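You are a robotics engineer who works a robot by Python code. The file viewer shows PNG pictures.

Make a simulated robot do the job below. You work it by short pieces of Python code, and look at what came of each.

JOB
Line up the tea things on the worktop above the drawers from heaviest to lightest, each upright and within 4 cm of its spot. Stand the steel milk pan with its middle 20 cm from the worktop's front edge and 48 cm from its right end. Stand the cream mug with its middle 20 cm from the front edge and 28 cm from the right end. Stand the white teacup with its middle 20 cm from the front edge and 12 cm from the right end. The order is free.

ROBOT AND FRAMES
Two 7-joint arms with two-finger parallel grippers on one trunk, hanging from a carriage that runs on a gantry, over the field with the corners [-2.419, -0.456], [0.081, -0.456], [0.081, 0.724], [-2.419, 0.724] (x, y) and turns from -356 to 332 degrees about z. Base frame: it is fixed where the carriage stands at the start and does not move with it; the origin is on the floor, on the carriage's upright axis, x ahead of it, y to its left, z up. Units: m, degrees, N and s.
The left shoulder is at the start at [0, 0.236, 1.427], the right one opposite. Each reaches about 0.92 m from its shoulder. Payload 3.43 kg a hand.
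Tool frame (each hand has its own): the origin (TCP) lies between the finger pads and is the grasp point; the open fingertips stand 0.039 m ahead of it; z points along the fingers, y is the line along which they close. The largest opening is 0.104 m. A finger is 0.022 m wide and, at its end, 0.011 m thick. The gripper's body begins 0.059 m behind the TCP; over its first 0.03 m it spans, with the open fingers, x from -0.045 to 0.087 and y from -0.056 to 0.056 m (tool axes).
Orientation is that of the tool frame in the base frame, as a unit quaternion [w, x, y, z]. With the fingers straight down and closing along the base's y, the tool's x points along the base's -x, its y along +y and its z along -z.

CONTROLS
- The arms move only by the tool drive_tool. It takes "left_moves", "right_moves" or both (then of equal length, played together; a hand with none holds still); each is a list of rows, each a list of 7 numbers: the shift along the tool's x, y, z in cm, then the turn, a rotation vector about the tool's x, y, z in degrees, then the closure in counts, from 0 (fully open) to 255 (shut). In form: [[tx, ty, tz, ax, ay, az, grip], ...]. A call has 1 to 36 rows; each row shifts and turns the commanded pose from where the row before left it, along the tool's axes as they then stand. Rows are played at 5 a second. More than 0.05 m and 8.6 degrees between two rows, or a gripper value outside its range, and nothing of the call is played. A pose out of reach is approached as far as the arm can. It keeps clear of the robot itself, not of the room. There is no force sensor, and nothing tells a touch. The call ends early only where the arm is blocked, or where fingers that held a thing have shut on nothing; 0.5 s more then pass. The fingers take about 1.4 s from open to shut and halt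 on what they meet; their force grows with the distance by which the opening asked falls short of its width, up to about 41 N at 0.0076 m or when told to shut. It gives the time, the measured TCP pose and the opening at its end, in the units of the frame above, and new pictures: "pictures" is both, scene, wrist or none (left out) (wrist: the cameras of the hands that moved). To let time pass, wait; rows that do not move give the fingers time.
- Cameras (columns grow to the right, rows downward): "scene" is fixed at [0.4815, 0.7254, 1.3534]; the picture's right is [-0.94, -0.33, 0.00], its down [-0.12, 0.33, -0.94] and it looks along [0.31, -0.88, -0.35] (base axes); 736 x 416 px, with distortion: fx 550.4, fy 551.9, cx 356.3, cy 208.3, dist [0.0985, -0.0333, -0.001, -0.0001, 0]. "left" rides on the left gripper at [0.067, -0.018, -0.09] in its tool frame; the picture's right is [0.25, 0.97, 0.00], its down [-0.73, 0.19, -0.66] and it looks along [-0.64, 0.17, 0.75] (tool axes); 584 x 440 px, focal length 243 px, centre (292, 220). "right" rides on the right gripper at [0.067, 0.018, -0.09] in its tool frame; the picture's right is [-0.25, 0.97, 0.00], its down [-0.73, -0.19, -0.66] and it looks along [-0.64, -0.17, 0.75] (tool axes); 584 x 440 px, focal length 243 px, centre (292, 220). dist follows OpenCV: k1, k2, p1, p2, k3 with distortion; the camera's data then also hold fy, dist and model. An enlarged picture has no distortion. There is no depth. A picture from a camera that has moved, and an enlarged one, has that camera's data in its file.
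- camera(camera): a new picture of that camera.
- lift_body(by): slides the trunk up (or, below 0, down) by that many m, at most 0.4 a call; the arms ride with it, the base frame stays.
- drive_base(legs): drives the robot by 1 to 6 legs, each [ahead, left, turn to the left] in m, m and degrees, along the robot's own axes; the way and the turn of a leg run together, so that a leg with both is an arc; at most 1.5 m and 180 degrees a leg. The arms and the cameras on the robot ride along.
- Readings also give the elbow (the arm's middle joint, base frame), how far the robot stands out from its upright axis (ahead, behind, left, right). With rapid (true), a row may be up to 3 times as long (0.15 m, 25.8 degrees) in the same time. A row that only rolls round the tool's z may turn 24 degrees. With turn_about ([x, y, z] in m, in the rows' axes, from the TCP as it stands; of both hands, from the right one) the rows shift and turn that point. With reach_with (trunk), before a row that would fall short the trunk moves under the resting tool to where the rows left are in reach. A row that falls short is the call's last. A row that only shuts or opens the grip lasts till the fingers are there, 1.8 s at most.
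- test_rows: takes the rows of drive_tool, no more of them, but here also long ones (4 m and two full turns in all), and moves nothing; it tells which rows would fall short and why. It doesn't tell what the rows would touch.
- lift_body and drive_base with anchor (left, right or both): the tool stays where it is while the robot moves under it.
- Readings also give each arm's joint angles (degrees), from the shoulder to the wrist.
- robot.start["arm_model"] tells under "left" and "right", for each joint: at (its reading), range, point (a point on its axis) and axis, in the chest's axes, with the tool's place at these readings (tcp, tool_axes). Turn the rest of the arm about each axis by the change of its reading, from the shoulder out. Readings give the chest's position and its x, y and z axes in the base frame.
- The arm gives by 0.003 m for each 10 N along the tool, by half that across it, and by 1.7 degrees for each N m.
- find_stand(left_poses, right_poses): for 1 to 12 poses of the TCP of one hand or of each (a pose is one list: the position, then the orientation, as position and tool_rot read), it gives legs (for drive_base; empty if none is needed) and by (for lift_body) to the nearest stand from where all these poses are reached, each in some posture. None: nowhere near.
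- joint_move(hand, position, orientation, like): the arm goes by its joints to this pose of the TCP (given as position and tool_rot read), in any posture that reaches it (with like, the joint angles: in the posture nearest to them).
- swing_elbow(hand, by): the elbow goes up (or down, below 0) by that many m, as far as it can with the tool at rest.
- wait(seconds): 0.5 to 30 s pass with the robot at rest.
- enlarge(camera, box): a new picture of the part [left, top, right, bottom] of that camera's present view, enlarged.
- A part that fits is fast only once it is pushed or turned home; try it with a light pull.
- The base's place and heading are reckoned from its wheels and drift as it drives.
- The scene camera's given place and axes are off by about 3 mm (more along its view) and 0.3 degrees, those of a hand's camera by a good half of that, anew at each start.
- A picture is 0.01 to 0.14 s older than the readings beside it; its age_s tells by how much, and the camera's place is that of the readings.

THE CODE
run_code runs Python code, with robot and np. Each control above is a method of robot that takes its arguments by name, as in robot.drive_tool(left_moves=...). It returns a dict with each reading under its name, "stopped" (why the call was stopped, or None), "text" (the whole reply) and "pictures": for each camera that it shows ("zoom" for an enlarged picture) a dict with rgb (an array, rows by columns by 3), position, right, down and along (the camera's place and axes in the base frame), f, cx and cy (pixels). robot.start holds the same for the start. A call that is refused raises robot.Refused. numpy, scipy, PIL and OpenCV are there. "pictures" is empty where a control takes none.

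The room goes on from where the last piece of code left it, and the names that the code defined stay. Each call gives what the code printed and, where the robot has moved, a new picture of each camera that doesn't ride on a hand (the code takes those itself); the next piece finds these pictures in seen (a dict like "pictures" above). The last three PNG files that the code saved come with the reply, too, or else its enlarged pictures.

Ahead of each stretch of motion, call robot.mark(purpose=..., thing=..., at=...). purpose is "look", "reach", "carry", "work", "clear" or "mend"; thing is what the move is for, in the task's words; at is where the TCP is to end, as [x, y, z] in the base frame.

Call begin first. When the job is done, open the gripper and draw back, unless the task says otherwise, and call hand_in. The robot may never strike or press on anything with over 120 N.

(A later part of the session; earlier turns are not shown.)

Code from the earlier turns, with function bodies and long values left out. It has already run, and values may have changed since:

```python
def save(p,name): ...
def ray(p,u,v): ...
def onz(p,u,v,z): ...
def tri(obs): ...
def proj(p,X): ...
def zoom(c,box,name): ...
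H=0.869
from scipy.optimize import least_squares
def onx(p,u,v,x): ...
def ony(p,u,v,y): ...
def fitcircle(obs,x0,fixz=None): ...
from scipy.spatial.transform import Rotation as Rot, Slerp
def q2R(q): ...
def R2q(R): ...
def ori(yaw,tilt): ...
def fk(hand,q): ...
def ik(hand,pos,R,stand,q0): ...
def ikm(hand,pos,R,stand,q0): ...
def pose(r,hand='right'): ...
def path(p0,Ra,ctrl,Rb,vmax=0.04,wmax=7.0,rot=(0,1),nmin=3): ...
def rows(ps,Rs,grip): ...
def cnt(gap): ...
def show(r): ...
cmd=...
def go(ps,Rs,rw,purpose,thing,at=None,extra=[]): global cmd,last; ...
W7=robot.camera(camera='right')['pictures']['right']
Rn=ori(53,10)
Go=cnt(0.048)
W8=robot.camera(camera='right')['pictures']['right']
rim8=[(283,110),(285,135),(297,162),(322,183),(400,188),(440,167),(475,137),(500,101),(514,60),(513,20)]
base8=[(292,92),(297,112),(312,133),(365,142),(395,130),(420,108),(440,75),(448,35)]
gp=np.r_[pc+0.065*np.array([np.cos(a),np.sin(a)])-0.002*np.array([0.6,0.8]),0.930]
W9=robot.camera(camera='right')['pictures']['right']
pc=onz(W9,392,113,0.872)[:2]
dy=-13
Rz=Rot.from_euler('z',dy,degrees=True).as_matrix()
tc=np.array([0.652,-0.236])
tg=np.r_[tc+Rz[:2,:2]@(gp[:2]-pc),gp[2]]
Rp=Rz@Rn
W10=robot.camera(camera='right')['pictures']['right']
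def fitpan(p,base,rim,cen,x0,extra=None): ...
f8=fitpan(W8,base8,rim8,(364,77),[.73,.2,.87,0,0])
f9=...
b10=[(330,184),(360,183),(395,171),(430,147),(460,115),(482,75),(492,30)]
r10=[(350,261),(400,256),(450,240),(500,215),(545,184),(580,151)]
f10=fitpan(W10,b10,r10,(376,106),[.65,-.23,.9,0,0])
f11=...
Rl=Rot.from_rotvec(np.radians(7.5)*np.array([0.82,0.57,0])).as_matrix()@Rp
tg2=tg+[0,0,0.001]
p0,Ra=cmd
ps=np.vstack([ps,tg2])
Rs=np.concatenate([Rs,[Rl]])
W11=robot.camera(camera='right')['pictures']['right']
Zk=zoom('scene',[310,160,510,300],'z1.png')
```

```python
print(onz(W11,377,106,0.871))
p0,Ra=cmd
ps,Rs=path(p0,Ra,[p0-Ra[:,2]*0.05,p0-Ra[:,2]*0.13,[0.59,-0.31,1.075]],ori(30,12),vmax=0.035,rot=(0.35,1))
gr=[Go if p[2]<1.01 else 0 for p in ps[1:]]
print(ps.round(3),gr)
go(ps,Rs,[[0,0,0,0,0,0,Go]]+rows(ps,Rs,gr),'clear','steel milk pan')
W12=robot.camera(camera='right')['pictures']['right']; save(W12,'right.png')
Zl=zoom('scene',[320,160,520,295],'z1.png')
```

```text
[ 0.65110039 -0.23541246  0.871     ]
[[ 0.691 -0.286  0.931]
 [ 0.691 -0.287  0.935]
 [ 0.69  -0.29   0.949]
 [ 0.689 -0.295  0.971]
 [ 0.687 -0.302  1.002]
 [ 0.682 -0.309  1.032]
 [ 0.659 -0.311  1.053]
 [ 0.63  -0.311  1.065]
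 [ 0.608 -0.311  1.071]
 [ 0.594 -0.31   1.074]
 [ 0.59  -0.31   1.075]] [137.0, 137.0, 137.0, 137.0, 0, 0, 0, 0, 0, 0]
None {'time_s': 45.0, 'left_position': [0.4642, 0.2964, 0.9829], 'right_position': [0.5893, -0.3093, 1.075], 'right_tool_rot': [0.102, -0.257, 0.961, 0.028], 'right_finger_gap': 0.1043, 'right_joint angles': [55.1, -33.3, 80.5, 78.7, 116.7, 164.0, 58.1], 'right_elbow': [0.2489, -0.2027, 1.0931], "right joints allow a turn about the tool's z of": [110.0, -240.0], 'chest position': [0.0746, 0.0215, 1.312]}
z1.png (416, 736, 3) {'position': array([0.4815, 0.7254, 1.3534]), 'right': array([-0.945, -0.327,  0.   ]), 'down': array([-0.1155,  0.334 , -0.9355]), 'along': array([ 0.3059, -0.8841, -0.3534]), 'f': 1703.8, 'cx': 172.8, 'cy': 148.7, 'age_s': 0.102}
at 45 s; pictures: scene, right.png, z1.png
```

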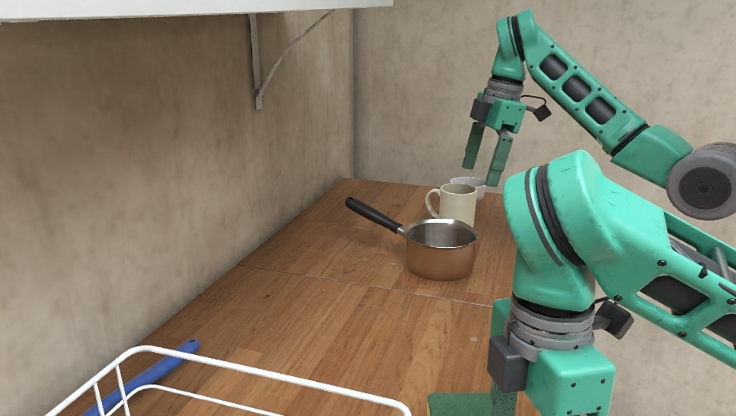

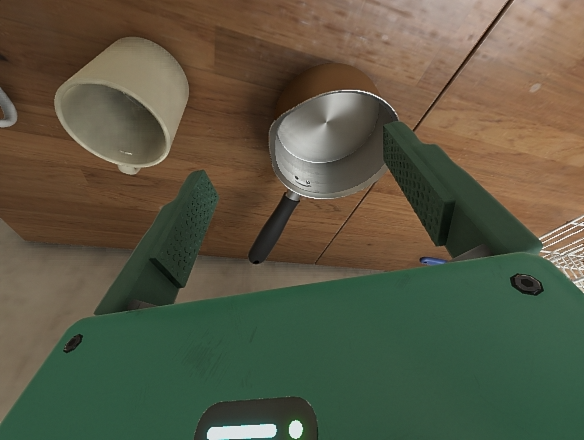

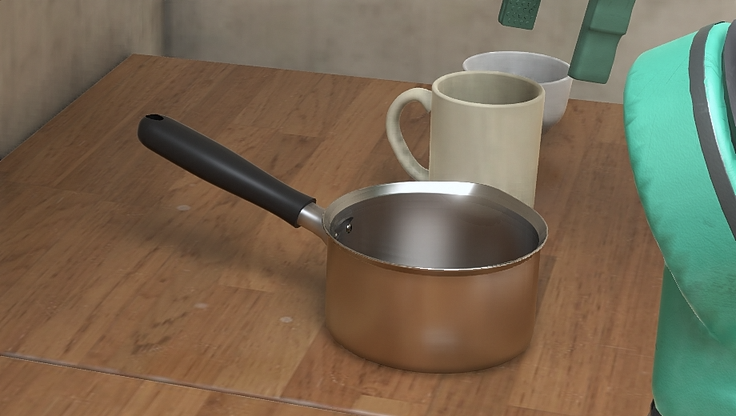

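```python
pan=onz(W12,327,122,0.871)
mug=fitcircle([(W12,[(54,103),(62,86),(85,80),(120,87),(150,106),(167,130),(169,148),(158,164),(135,168),(100,158),(70,135)])],[.65,-.43,.96,.04],0.963)[0]
cup=fitcircle([(W7,[(5,247),(20,235),(60,233),(110,238),(150,249),(130,278),(90,277),(40,268),(15,258)])],[.65,-.59,.93,.04],0.929)[0]
cup2=fitcircle([(Zl,[(462,64),(478,54),(510,51),(545,55),(565,62),(560,80),(548,83)])],[.65,-.59,.93,.04],0.930)[0]
for n,x in [('pan',pan),('mug',mug),('cup wrist',cup),('cup scene',cup2)]: print(n,'front %.1f cm, right %.1f cm'%((x[0]-0.451)*100,(x[1]+0.716)*100))
print('seam',onz(W12,512,0,H),onz(W12,316,263,H))
```

```text
pan front 20.2 cm, right 47.9 cm
mug front 20.2 cm, right 28.0 cm
cup wrist front 20.3 cm, right 12.1 cm
cup scene front 19.6 cm, right 11.6 cm
seam [ 0.50252267 -0.11787894  0.869     ] [ 1.01774665 -0.117489    0.869     ]
at 45 s; pictures: none, as the robot has not moved
```

Request:
hand_in()

```text
Handed in.
```

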